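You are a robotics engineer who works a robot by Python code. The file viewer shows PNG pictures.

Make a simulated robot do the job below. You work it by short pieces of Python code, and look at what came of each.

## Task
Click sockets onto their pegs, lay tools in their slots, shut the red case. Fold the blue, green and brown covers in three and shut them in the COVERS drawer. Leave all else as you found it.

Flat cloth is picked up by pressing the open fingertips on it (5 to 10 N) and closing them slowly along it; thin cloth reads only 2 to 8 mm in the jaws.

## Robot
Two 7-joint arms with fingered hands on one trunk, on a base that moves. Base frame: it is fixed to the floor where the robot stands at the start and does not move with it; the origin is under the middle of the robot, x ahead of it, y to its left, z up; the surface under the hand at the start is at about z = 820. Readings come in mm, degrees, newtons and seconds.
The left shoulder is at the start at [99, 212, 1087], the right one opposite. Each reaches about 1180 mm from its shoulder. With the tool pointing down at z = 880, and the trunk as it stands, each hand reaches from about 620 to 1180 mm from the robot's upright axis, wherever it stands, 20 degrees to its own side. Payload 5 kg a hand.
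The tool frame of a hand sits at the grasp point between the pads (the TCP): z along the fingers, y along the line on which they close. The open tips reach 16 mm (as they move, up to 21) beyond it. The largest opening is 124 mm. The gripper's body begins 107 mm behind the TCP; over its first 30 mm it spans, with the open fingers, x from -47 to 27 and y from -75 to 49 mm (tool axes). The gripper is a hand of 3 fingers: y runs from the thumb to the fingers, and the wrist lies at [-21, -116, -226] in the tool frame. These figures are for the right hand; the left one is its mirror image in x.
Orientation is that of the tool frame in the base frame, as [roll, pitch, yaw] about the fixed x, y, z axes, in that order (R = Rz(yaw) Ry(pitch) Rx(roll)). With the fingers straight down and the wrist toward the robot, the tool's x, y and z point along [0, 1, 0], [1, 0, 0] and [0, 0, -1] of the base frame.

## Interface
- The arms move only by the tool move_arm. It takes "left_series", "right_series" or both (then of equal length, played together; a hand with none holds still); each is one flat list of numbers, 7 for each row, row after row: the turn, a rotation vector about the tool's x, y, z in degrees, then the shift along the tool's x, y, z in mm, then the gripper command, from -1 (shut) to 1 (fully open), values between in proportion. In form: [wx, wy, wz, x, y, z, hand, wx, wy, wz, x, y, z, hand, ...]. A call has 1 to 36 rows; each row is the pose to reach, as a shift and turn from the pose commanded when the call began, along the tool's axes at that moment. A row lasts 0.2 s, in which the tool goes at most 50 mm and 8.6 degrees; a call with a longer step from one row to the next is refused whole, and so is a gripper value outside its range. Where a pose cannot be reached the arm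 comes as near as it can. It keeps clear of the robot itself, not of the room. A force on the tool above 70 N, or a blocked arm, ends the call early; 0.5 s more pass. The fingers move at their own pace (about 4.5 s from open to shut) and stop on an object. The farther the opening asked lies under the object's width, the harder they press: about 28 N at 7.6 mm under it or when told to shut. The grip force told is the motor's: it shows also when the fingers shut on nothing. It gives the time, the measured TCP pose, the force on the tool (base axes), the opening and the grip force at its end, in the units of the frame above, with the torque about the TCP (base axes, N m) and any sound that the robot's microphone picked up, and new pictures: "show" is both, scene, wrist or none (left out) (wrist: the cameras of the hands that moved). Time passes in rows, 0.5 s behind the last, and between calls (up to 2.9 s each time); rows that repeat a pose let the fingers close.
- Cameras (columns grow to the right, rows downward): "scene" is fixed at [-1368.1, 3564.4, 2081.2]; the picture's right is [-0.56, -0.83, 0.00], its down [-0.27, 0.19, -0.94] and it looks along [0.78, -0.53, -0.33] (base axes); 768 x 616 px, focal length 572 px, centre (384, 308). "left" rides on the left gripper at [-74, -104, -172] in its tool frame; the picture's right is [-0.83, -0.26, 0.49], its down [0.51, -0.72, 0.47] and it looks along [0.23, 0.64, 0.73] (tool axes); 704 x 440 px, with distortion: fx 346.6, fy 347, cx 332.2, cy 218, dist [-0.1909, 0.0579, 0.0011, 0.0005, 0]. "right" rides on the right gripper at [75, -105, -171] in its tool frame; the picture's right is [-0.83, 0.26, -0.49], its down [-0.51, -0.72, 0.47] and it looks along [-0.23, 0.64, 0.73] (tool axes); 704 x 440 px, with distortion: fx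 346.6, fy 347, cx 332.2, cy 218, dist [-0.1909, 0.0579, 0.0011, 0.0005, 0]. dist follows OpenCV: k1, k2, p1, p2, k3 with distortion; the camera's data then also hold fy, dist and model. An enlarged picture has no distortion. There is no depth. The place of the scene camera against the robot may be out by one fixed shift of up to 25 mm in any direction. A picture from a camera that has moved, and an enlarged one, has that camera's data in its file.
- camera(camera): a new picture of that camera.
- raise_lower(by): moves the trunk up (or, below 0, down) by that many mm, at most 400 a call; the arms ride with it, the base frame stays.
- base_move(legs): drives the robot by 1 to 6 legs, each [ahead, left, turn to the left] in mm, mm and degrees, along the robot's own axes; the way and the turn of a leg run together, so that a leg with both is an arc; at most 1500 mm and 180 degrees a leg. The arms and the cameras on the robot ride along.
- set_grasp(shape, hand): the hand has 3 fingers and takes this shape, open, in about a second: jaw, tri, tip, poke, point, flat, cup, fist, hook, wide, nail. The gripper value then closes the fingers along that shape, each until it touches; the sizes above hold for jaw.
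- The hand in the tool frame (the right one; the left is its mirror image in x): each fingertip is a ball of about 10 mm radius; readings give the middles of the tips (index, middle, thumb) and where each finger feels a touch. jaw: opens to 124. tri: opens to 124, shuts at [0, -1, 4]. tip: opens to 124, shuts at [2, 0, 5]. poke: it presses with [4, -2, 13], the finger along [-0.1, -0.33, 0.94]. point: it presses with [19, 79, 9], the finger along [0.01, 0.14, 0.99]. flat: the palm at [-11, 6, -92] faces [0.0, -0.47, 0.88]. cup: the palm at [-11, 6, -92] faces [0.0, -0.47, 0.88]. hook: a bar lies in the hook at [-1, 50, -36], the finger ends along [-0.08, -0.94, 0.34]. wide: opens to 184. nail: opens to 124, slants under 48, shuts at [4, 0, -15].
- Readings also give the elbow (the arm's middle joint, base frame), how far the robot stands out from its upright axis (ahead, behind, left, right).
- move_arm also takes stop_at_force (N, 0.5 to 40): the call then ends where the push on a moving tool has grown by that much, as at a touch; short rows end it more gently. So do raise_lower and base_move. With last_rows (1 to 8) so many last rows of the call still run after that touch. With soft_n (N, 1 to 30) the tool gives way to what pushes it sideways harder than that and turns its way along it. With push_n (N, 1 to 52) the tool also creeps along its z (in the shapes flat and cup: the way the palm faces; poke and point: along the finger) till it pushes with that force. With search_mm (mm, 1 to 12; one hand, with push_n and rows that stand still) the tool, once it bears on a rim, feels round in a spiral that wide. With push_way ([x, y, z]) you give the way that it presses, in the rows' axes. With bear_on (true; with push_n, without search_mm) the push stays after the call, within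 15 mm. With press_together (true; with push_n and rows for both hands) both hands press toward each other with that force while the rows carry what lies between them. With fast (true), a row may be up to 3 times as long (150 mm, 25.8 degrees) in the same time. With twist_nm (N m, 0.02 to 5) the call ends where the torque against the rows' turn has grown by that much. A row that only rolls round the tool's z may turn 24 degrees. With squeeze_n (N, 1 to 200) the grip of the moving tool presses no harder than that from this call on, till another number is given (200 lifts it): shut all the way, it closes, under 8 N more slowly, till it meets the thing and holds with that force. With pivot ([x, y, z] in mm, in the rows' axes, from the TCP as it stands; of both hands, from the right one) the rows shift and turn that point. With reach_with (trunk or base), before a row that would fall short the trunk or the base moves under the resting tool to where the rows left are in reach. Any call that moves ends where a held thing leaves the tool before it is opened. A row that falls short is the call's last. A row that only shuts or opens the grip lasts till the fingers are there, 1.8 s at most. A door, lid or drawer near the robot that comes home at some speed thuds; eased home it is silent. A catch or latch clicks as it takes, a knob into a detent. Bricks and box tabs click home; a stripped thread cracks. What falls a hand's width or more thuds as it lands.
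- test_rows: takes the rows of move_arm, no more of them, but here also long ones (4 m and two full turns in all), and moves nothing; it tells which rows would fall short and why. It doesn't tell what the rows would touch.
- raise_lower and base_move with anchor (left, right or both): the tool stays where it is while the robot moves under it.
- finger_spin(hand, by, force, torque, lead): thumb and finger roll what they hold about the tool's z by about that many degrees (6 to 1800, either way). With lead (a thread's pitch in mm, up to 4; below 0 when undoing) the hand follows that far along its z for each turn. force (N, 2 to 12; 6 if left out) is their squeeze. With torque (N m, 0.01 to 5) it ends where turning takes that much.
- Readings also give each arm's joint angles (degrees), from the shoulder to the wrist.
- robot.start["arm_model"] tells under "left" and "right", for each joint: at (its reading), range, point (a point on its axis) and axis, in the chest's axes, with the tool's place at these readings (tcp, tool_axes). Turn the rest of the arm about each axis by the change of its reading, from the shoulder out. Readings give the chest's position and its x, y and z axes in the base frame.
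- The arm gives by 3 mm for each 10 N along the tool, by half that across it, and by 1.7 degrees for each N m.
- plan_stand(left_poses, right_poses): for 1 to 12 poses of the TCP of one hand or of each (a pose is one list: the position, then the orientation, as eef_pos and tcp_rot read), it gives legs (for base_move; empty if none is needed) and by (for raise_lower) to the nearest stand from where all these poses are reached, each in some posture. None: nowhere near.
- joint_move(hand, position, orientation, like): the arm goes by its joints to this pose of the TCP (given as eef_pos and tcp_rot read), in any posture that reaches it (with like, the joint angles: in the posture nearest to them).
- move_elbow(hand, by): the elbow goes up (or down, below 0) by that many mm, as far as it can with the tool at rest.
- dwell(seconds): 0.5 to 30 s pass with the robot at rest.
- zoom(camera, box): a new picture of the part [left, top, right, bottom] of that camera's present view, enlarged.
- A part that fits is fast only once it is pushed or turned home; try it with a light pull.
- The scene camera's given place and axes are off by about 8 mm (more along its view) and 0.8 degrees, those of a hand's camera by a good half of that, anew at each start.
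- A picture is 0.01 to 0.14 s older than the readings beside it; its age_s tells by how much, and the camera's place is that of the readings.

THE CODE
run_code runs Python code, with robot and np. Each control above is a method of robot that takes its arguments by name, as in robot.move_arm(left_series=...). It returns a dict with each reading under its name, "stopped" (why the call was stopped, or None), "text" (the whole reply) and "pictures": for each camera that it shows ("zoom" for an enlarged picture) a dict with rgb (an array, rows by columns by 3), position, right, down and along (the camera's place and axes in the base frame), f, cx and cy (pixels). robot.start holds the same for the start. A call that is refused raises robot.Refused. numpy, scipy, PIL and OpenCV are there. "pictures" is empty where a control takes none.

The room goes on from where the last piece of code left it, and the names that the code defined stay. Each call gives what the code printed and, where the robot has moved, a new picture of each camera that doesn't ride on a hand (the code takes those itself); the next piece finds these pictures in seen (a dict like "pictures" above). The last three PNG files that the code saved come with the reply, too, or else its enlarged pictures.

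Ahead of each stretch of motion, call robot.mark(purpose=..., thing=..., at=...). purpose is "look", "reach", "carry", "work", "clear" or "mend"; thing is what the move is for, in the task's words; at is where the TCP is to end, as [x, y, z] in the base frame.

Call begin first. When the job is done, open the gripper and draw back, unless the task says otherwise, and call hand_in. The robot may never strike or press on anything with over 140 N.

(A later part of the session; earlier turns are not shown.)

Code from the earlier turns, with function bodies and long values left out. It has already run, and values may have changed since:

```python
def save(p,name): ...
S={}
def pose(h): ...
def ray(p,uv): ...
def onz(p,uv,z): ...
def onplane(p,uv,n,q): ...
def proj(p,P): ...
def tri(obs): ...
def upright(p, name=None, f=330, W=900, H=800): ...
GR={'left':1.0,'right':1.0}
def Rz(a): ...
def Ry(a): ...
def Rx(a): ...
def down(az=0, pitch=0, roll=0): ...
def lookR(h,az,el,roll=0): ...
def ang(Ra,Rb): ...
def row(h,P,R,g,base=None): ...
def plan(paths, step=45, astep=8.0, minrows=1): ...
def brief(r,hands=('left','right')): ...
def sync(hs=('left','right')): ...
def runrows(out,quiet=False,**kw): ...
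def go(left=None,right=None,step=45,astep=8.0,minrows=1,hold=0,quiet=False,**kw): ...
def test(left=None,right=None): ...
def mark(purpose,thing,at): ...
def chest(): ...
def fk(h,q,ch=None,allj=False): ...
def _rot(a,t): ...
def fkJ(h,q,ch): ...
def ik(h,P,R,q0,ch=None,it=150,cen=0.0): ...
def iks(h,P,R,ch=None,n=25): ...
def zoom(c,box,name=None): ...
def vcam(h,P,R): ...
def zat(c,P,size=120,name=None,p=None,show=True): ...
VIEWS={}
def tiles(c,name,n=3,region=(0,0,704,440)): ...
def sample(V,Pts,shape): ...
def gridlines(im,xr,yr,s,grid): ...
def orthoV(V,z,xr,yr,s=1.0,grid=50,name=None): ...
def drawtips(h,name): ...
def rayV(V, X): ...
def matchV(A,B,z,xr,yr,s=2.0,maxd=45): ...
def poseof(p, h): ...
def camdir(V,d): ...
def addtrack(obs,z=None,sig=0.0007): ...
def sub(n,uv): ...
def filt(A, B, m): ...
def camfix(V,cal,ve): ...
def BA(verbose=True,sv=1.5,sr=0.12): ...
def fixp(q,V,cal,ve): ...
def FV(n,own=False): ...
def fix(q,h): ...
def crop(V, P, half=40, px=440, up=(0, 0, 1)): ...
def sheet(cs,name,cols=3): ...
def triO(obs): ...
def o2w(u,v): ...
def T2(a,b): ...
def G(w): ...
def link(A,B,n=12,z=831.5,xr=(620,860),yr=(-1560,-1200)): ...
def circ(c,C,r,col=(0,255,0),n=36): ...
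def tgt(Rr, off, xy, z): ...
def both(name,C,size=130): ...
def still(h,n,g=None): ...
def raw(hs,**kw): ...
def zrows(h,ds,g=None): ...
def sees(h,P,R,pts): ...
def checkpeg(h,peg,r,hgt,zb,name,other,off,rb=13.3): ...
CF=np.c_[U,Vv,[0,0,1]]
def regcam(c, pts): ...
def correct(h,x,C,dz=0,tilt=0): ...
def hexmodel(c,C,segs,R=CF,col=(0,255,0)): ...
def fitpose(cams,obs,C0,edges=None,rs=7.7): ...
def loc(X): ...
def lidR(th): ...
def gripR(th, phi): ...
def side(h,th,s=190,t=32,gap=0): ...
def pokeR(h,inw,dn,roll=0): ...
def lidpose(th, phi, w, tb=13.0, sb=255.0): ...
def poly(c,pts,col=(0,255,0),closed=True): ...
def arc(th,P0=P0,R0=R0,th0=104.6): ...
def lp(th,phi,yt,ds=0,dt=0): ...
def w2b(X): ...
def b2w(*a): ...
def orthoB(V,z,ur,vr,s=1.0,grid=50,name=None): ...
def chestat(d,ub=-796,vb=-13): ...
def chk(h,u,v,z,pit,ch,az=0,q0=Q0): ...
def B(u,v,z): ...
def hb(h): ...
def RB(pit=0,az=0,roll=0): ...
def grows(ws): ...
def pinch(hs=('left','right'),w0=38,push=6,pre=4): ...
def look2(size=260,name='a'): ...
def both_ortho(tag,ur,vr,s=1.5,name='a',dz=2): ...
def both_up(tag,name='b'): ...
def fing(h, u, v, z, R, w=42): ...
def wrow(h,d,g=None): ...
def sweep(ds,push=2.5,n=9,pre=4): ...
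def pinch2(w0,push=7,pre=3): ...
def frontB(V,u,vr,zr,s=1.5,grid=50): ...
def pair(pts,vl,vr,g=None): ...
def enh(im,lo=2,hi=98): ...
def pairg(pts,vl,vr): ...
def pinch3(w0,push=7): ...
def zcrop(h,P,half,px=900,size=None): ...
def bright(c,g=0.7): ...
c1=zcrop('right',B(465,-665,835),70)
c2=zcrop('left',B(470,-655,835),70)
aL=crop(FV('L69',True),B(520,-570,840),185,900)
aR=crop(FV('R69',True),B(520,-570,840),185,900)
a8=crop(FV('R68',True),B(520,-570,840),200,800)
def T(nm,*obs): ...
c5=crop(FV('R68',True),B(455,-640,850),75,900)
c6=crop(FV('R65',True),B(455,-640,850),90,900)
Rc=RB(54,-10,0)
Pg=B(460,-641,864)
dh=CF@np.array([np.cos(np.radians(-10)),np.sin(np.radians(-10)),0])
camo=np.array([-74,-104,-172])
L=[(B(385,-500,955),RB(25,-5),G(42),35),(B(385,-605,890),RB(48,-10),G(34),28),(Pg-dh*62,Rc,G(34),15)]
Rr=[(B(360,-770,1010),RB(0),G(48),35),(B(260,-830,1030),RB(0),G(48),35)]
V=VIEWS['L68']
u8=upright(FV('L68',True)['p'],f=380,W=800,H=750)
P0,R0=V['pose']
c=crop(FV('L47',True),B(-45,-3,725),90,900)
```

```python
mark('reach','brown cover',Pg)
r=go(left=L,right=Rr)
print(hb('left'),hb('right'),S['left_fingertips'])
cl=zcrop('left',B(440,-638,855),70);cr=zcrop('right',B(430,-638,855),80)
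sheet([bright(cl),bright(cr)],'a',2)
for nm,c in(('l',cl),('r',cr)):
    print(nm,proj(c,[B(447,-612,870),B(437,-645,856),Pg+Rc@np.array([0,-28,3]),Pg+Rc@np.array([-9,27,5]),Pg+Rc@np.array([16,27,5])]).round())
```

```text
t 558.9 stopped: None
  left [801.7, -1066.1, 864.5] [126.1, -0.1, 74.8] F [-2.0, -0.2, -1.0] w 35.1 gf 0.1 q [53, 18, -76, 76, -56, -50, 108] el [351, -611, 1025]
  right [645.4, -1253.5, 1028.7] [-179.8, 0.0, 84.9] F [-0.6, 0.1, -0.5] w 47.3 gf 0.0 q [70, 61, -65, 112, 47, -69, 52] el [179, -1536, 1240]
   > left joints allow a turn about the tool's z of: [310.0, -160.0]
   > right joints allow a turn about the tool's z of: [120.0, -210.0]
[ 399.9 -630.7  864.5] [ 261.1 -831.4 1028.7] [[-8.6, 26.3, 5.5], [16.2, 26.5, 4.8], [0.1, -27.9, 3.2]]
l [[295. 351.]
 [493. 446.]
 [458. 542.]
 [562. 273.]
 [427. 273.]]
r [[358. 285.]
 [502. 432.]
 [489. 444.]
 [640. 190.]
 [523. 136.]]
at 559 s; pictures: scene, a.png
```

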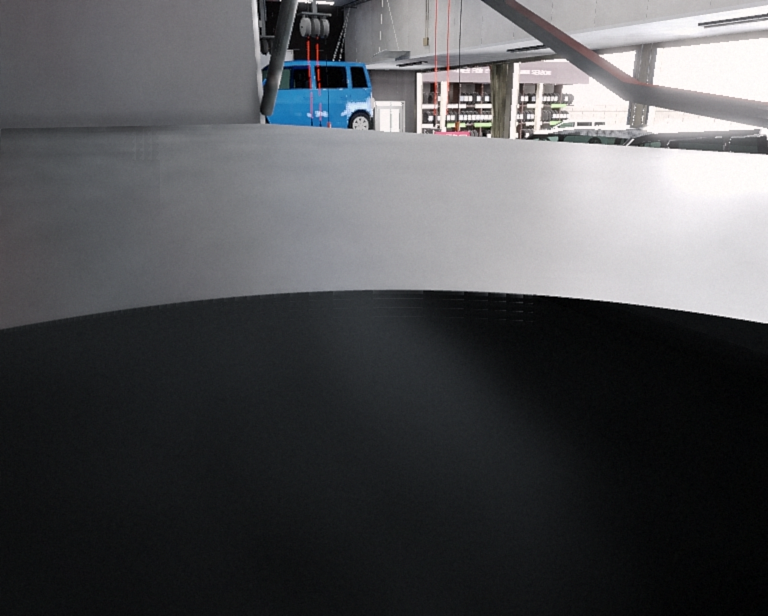

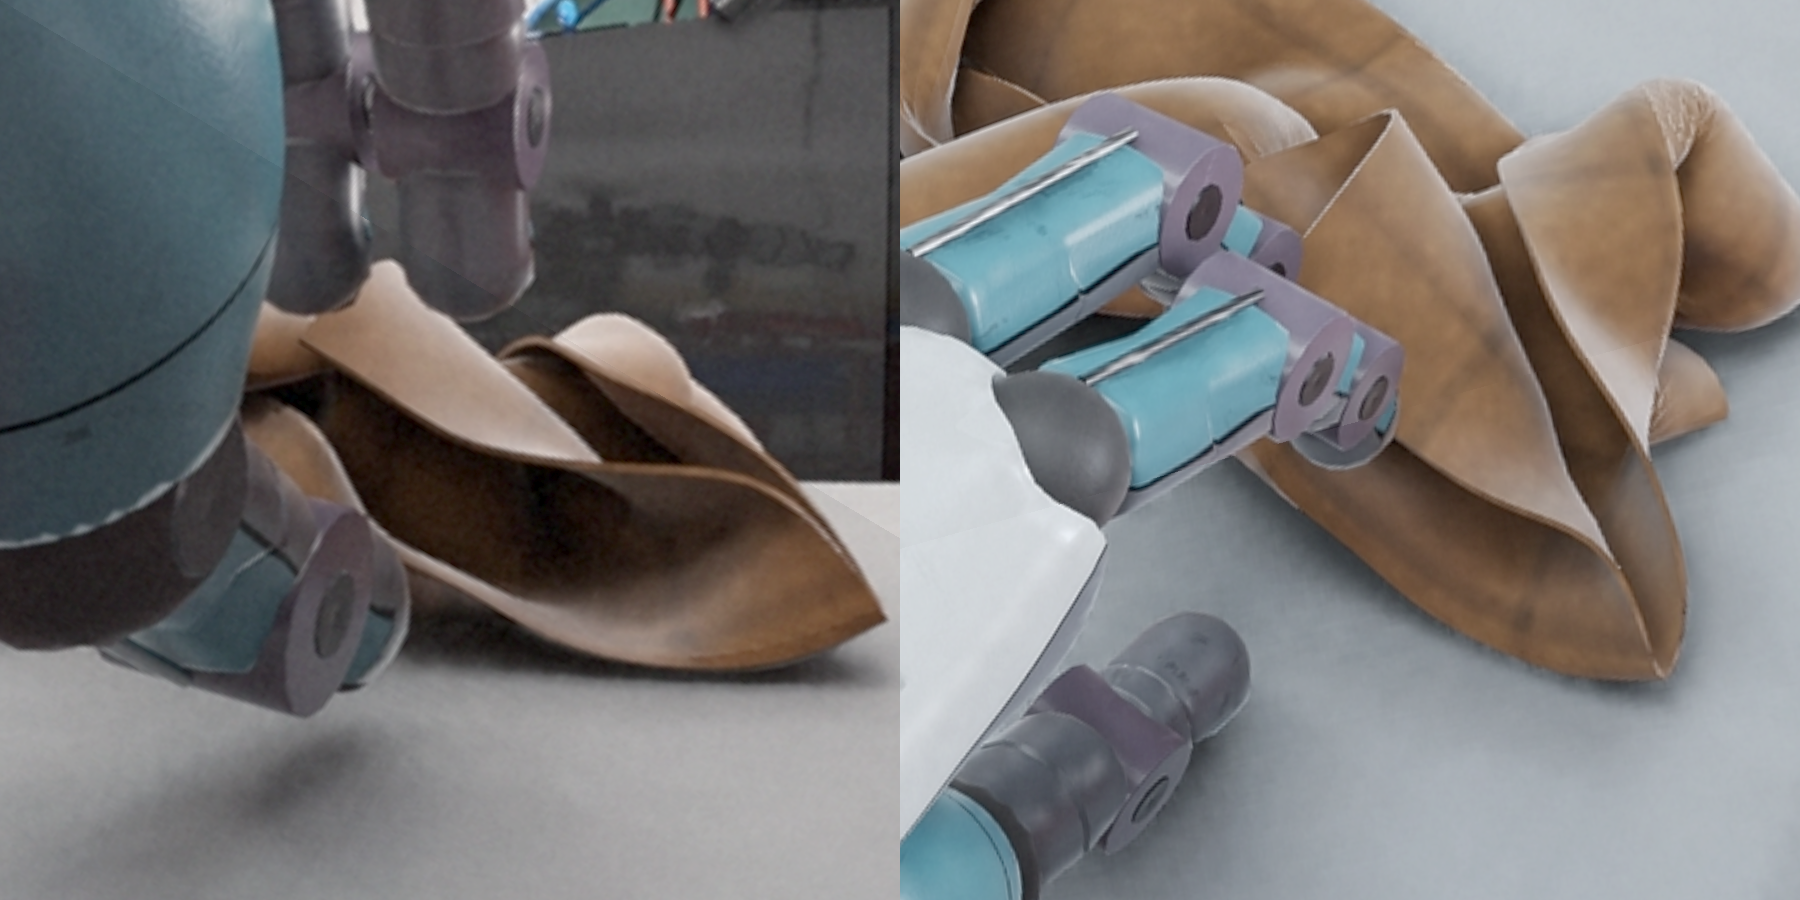

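```python
Pg=B(462,-643,868)
r=go(left=[(Pg-dh*40,Rc,G(34),12),(Pg,Rc,G(34),9)])
print(hb('left'),S['left_fingertips'])
cl=zcrop('left',B(450,-640,858),70);cr=zcrop('right',B(445,-640,858),80)
sheet([bright(cl),bright(cr)],'a',2)
```

```text
t 560.8 stopped: None
  left [863.2, -1084.5, 868.2] [126.2, -0.1, 74.7] F [-2.1, -0.1, -0.7] w 35.1 gf 0.0 q [57, 12, -75, 65, -57, -44, 112] el [376, -658, 1042]
   > left joints allow a turn about the tool's z of: [320.0, -150.0]
[ 462.8 -643.6  868.2] [[-8.6, 26.3, 5.5], [16.2, 26.5, 4.8], [0.1, -27.9, 3.2]]
at 561 s; pictures: scene, a.png
```

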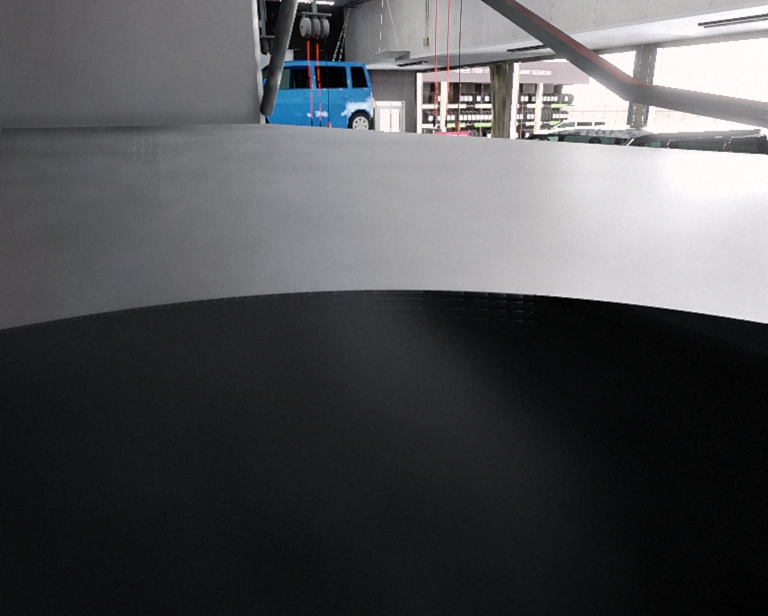

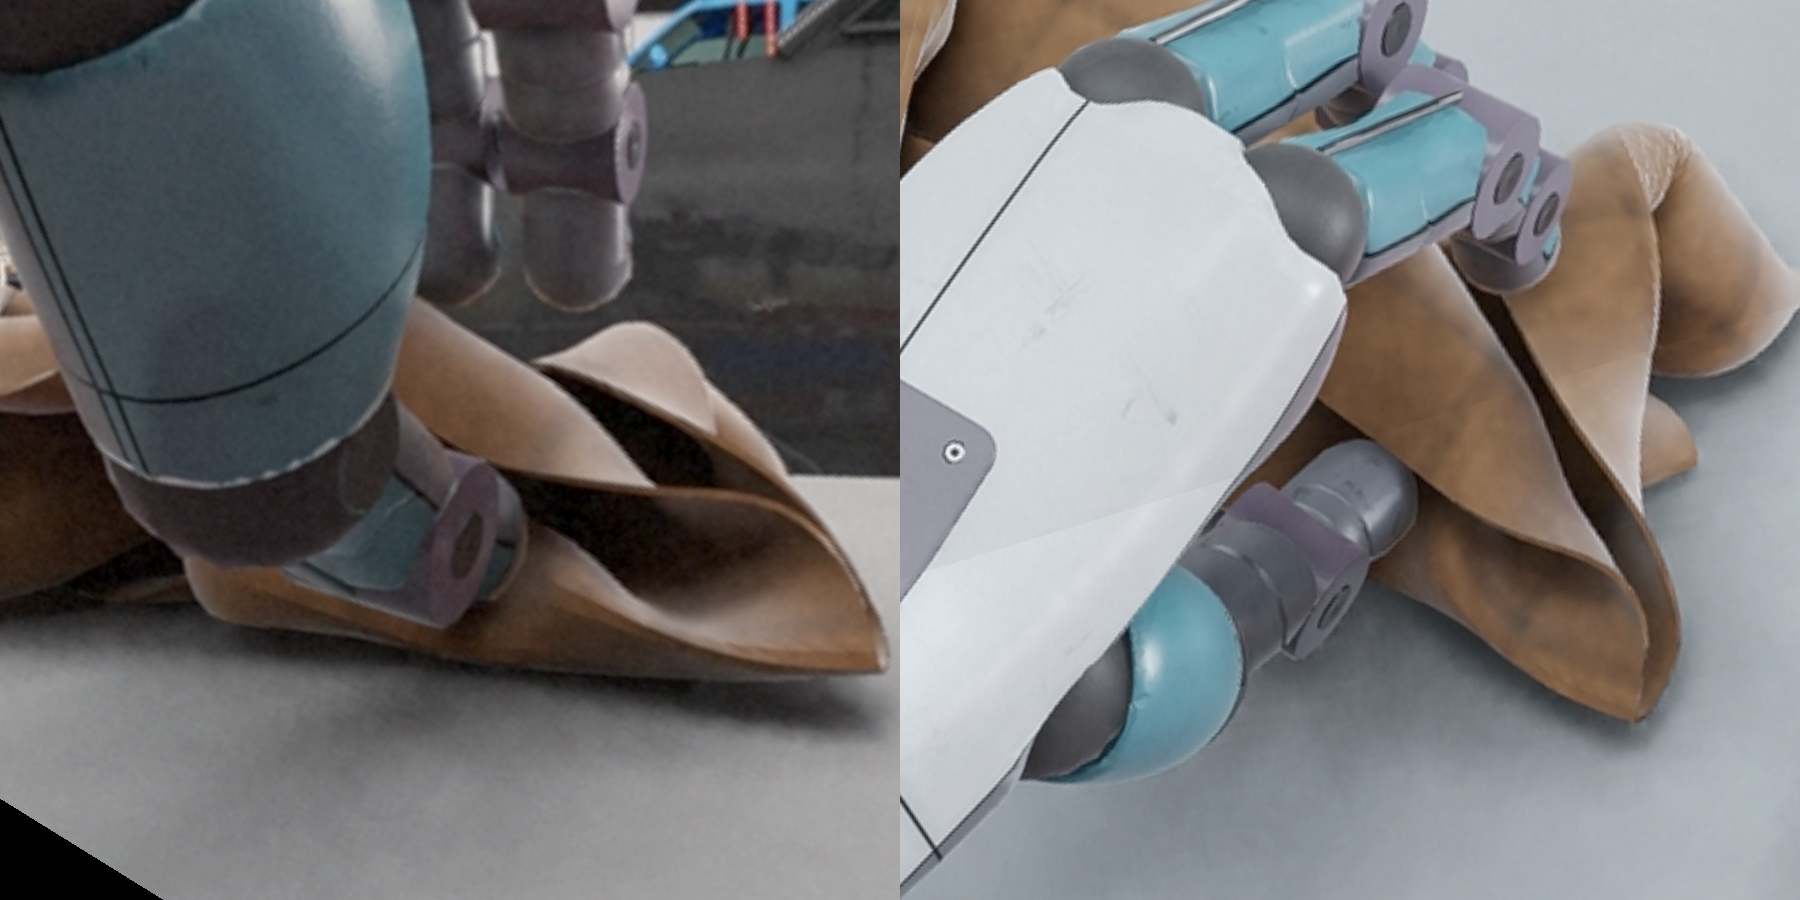

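```python
r=go(left=[(Pg+dh*5+np.array([0,0,1.5]),Rc,G(30),3)],quiet=True)
r=raw(['left'],left_series=grows([0,0]));GR['left']=-1
print(hb('left'),S['left_fingertips'])
cl=zcrop('left',B(450,-640,858),70);cr=zcrop('right',B(445,-640,858),80)
sheet([bright(cl),bright(cr)],'a',2)
```

```text
t 563.2 stopped: None
  left [868.0, -1085.1, 869.5] [126.1, -0.1, 74.8] F [-2.2, -0.1, -1.1] w 9.9 gf 27.5 q [58, 12, -75, 64, -57, -44, 112] el [378, -662, 1043]
   > left_mean force: [-2.09, -0.15, -1.12]
   > right_mean force: [-0.32, 0.14, -0.61]
   > left joints allow a turn about the tool's z of: [320.0, -150.0]
[ 467.7 -643.7  869.5] [[-8.2, 12.0, 3.0], [14.7, 8.9, 2.0], [-0.4, -7.2, 0.2]]
at 563 s; pictures: scene, a.png
```

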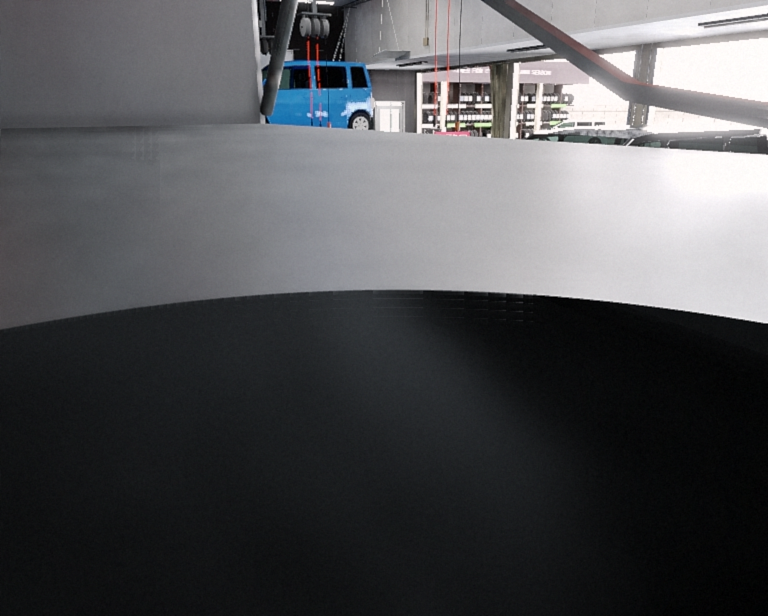

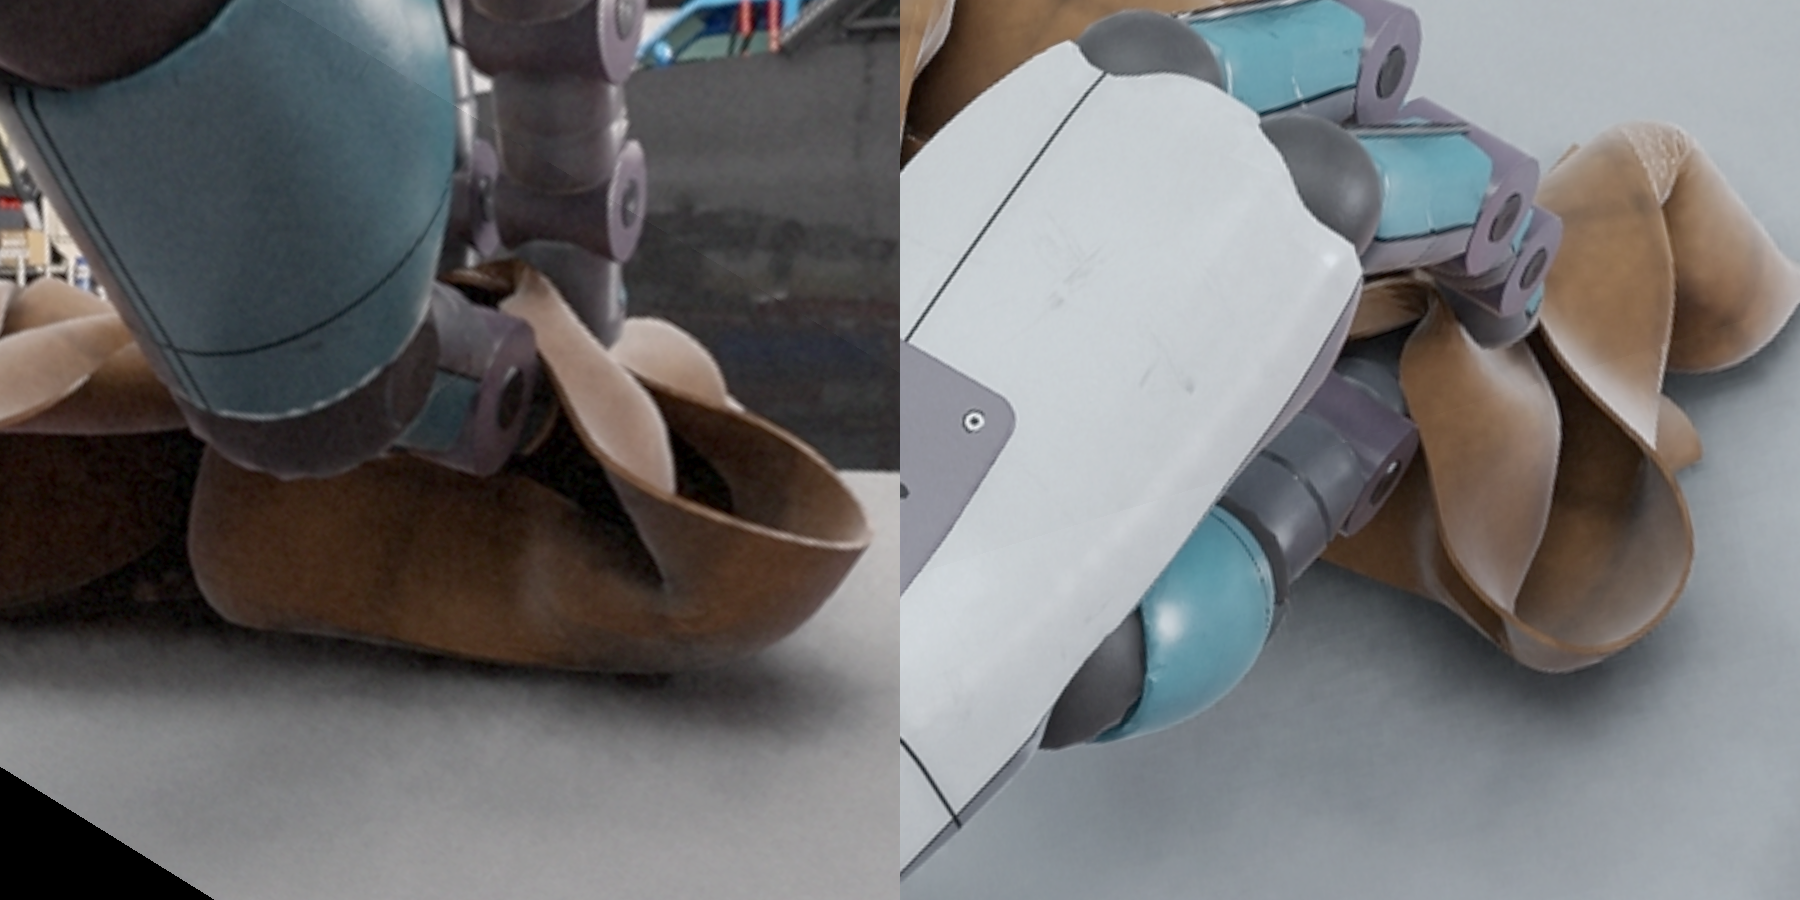

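```python
ch=chest()
for u,z,p in((330,1230,15),(400,1230,15),(400,1300,15),(400,1300,35),(330,1400,45),(400,1480,60)): print(u,z,p,chk('left',u,-450,z,p,ch))
mark('work','brown cover',B(400,-450,1250))
r=go(left=[(B(462,-640,900),Rc,None,10),(B(440,-590,1010),RB(38,-6),None,22)])
print(hb('left'),S['left_fingertips'])
tiles('left','L70',3);tiles('right','R70',3);both_up('70')
cl=zcrop('left',pose('left')[0]-np.array([0,0,25]),70);cr=zcrop('right',pose('left')[0]-np.array([0,0,25]),80)
sheet([bright(cl),bright(cr)],'a',2)
```

```text
330 1230 15 (33, 1322)
400 1230 15 (37, 1305)
400 1300 15 (36, 1360)
400 1300 35 (36, 1259)
330 1400 45 (24, 1295)
400 1480 60 (33, 1265)
t 566.0 stopped: None
  left [844.6, -1028.4, 1009.3] [142.0, 0.2, 78.6] F [-1.9, -0.3, -1.2] w 2.7 gf 27.9 q [67, 23, -72, 90, -12, -57, 77] el [415, -571, 1118]
   > left joints allow a turn about the tool's z of: [350.0, -160.0]
[ 439.3 -589.3 1009.3] [[-9.7, 8.1, 3.7], [16.3, 7.8, 3.3], [0.8, -5.8, 1.1]]
at 566 s; pictures: scene, b.png, a.png
```

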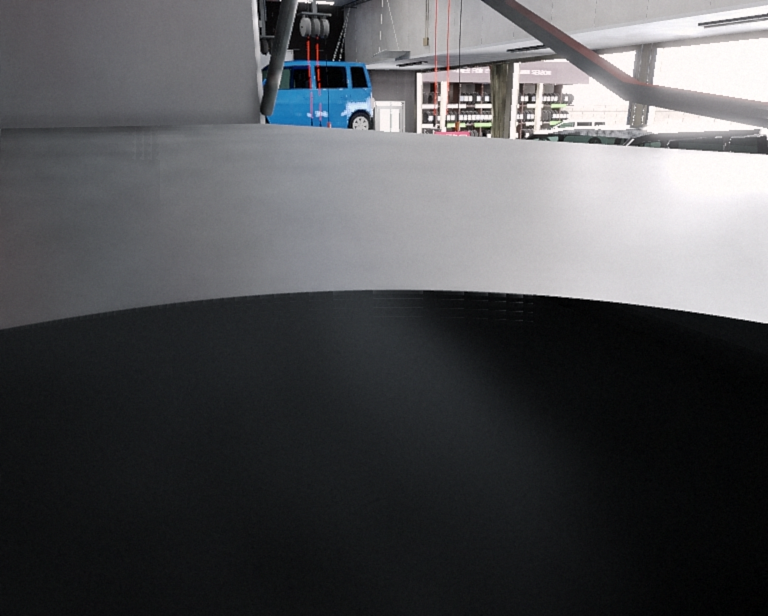

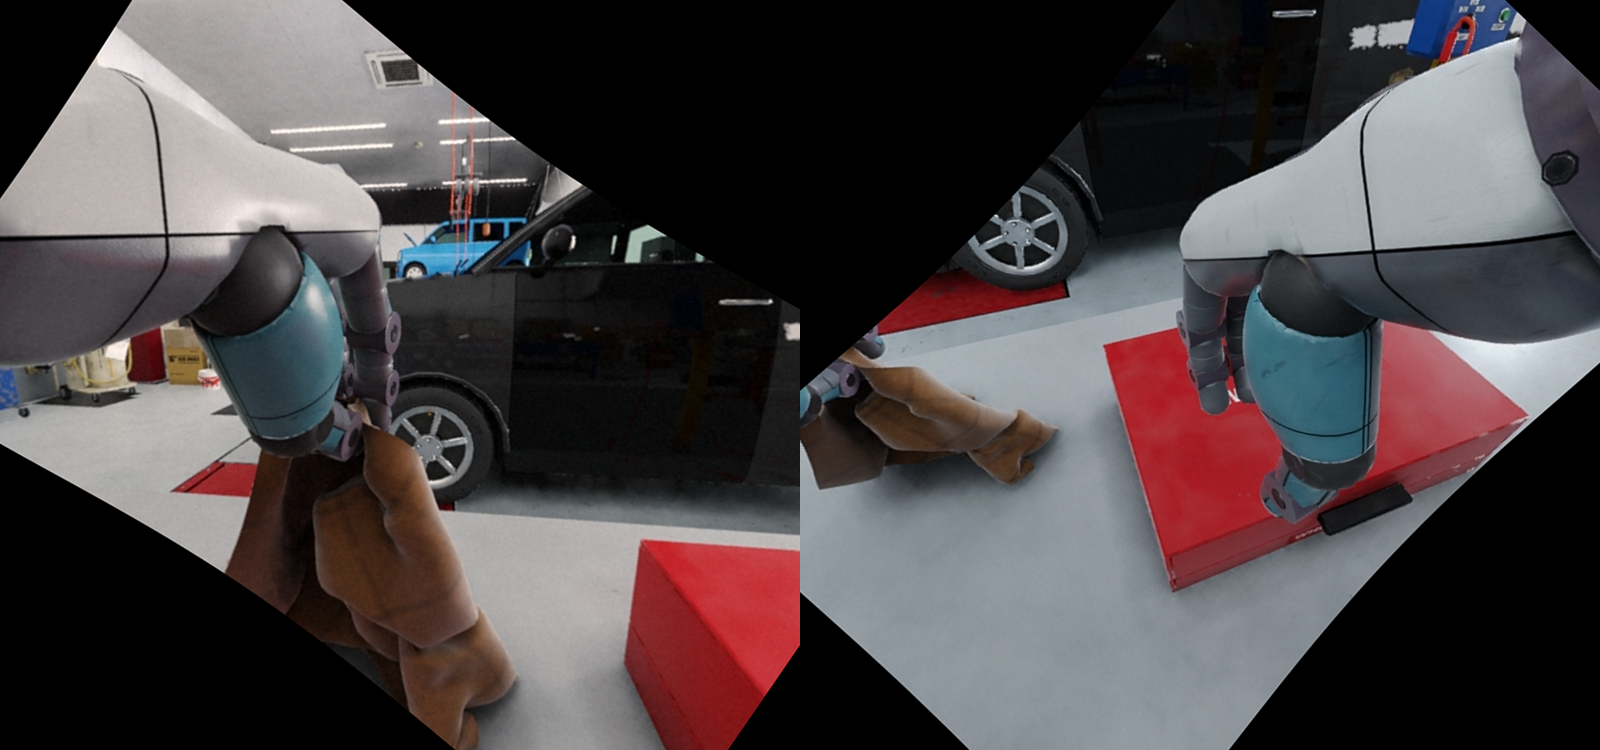

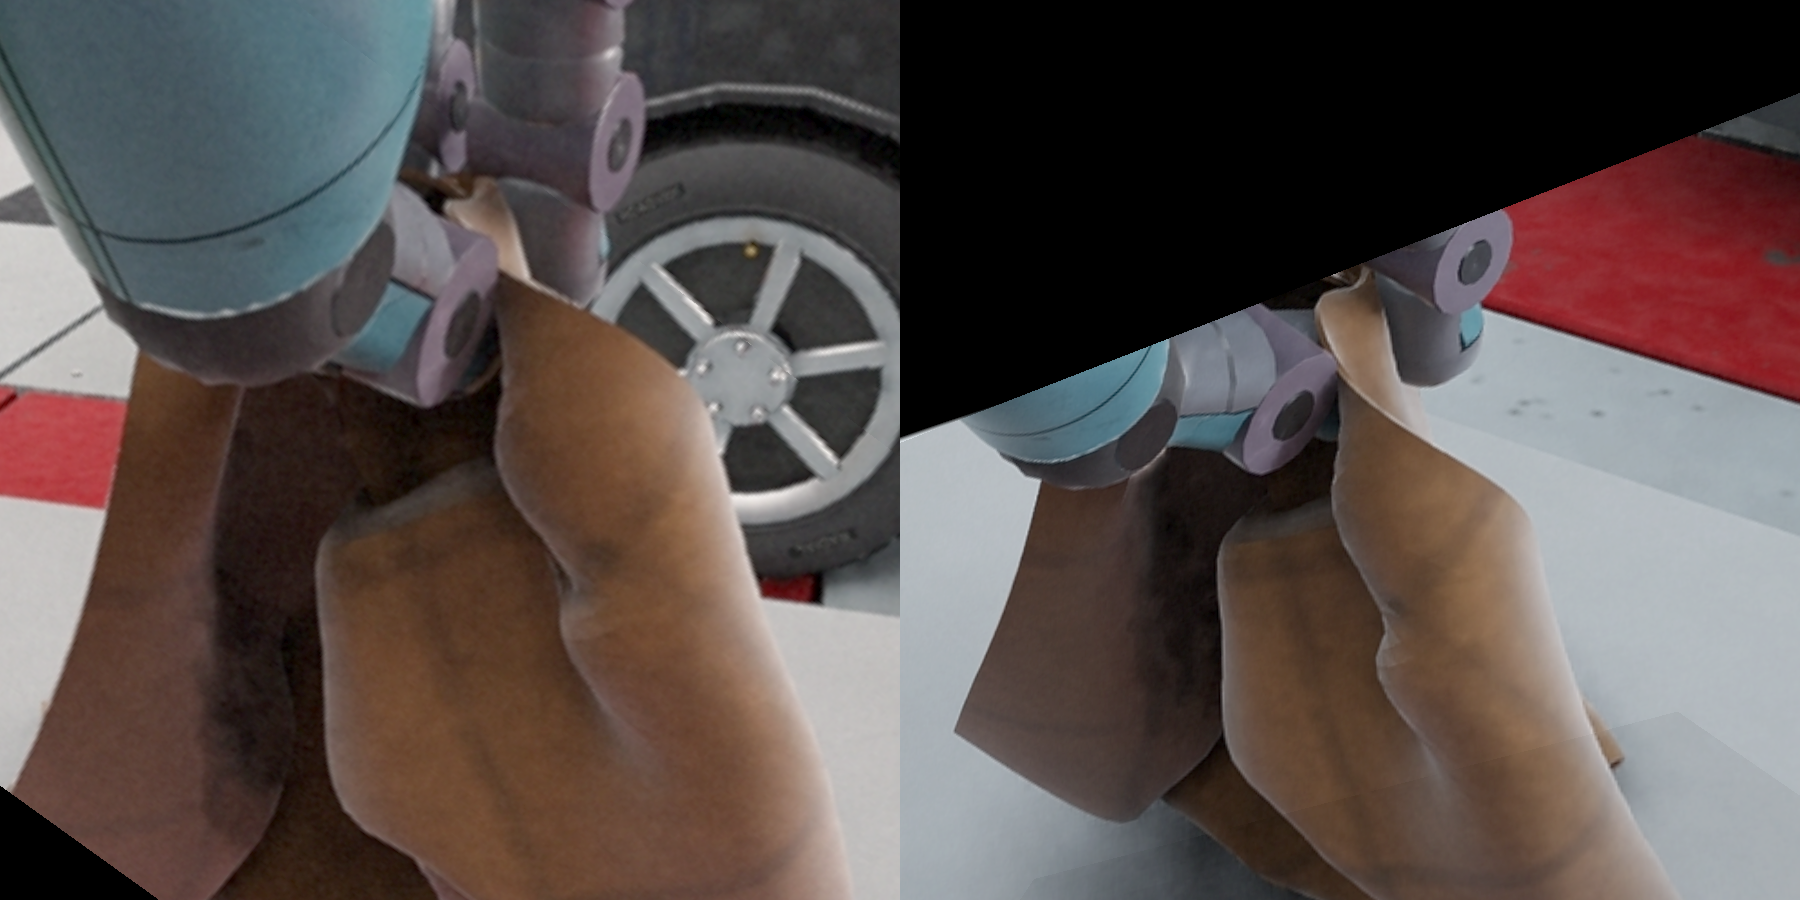

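```python
Rr_=RB(10,10,50)
q,e,el,m=ik('right',B(320,-700,1060),Rr_,S['right_joint angles'],cen=1.5);print(q.round(),e,m,el)
L=[(B(410,-510,1150),RB(28,-3),None,28),(B(385,-440,1310),RB(20,0),None,28)]
Rr=[(B(280,-780,1050),RB(5,5,25),G(48),20),(B(310,-710,1070),Rr_,G(48),20)]
t=test(left=[(w[0],w[1]) for w in L],right=[(w[0],w[1]) for w in Rr])
if 'every row' in t['text']:
    r=go(left=L,right=Rr,hold=3)
    print(hb('left'),hb('right'),S['left_fingertips'])
    tiles('left','L71',3);tiles('right','R71',3);both_up('71')
    sheet([bright(crop(FV('L71',True),B(385,-440,1050),230,900,up=CF[:,0])),bright(crop(FV('R71',True),B(385,-440,1020),280,900))],'a',2)
```

```text
[ 47.  46. -34.  95.  90. -43.  19.] 0.0072897281884382785 49.309074525629384 [  180.2 -1463.   1097.8]
every row is in reach
left fingertips at the last pose, as now bent (base frame): [[811.0, -884.0, 1308.0], [813.0, -859.0, 1309.0], [798.0, -872.0, 1306.0]]
right fingertips at the last pose, as now bent (base frame): [[737.0, -1125.0, 1079.0], [741.0, -1141.0, 1060.0], [672.0, -1137.0, 1061.0]]
t 569.9 stopped: None
  left [803.1, -874.2, 1309.9] [160.0, 0.1, 84.9] F [-1.4, -0.1, -1.7] w 2.7 gf 27.9 q [90, 36, -60, 104, 37, -84, 55] el [443, -472, 1301]
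  right [705.8, -1137.9, 1069.5] [164.7, -48.9, 106.4] F [0.8, 0.1, 0.0] w 47.3 gf 0.1 q [58, 56, -54, 96, 102, -31, 17] el [180, -1513, 1179]
   > left_mean force: [-1.48, -0.12, -1.57]
   > right_mean force: [0.47, 0.18, -0.05]
   > left joints allow a turn about the tool's z of: [210.0, -120.0]
   > right joints allow a turn about the tool's z of: [170.0, -170.0]
[ 384.1 -439.5 1309.9] [ 310.9 -710.9 1069.5] [[-9.7, 8.1, 3.7], [15.3, 8.0, 4.3], [0.8, -5.8, 1.1]]
at 575 s; pictures: scene, b.png, a.png
```

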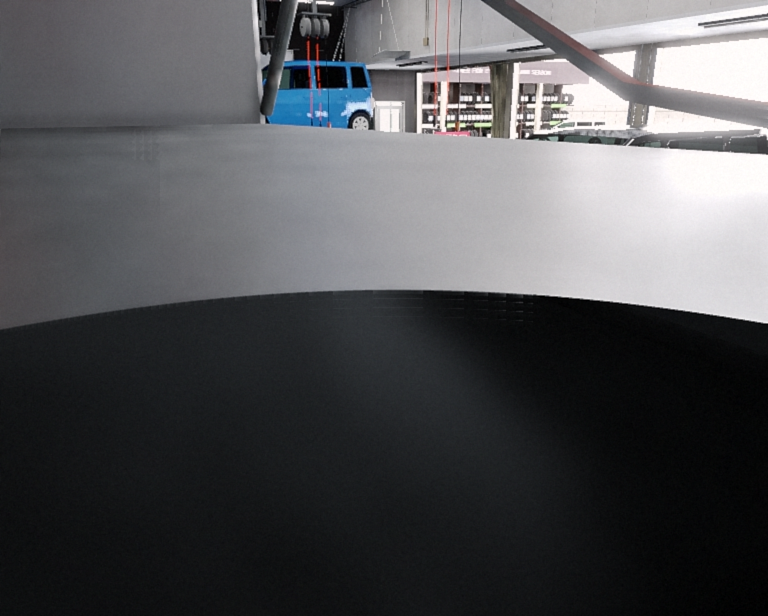

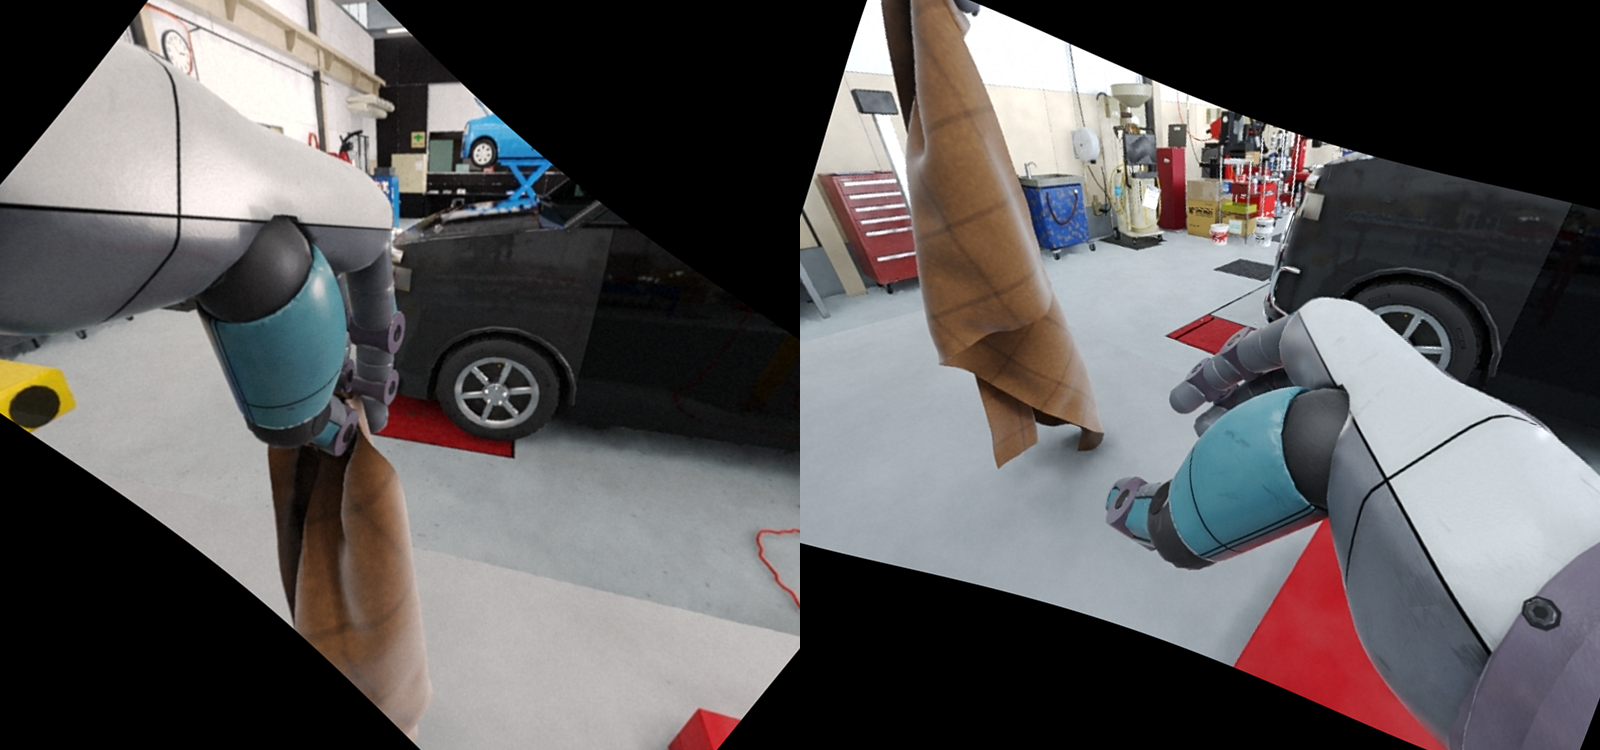

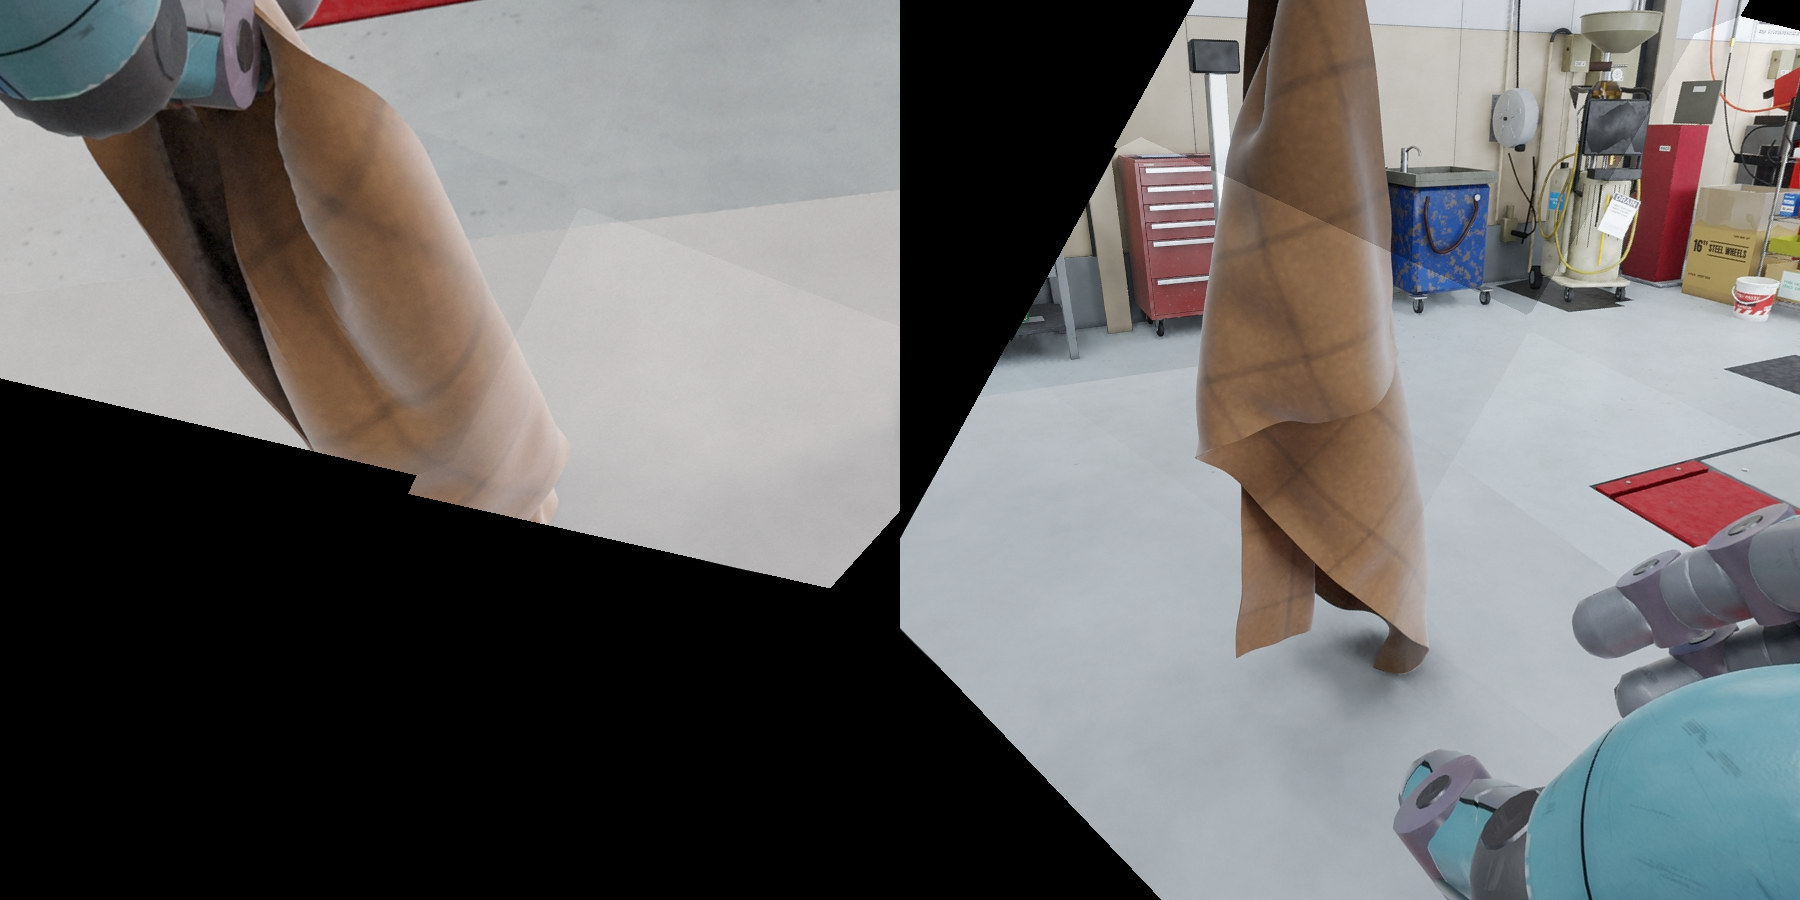

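```python
for az in(-60,-80,-100,-120):
    q,e,el,m=ik('left',B(380,-440,1340),RB(20,az),S['left_joint angles'],cen=1.5);print(az,q.round(),round(e),round(m),w2b(el).round())
L=[(B(382,-440,1330),RB(20,-45),None,28),(B(380,-440,1340),RB(20,-90),None,28)]
t=test(left=[(w[0],w[1]) for w in L])
```

```text
-60 [ 88.  37. -48.  84.  94. -67. -21.] 0 48 [ -19.  -61. 1293.]
-80 [ 89.  31. -46.  70. 107. -81. -44.] 0 34 [   9. -105. 1300.]
-100 [ 96.  24. -50.  52. 117. -96. -64.] 0 19 [  37. -158. 1342.]
-120 [ 105.   13.  -60.   24.  123. -115.  -88.] 6 0 [  62. -256. 1410.]
every row is in reach
left fingertips at the last pose, as now bent (base frame): [[787.0, -881.0, 1338.0], [813.0, -883.0, 1338.0], [800.0, -868.0, 1336.0]]
at 575 s; pictures: scene
```

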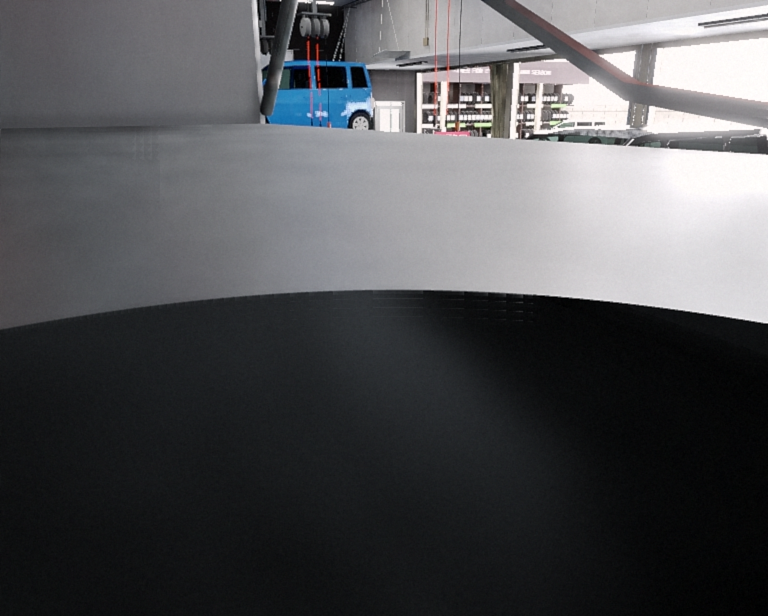

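```python
mark('work','brown cover',B(380,-440,1340))
r=go(left=L,hold=4)
print(hb('left'),hb('right'),S['left_fingertips'])
tiles('left','L72',3);tiles('right','R72',3);both_up('72')
sheet([bright(crop(FV('R72',True),B(380,-440,1200),170,900)),bright(crop(FV('R72',True),B(380,-440,990),200,900))],'a',2)
```

```text
t 578.3 stopped: None
  left [798.6, -873.8, 1339.1] [159.7, 0.2, -5.2] F [-0.5, -0.5, -1.4] w 2.5 gf 27.5 q [91, 28, -46, 61, 112, -89, -54] el [471, -533, 1315]
   > left_mean force: [-0.7, -0.18, -1.34]
   > right_mean force: [0.38, 0.01, -0.04]
   > left joints allow a turn about the tool's z of: [40.0, -230.0]
[ 379.6 -439.5 1339.1] [ 311.1 -711.1 1069.1] [[-9.7, 8.1, 3.7], [15.1, 8.1, 2.6], [0.1, -5.2, 2.0]]
at 582 s; pictures: scene, b.png, a.png
```

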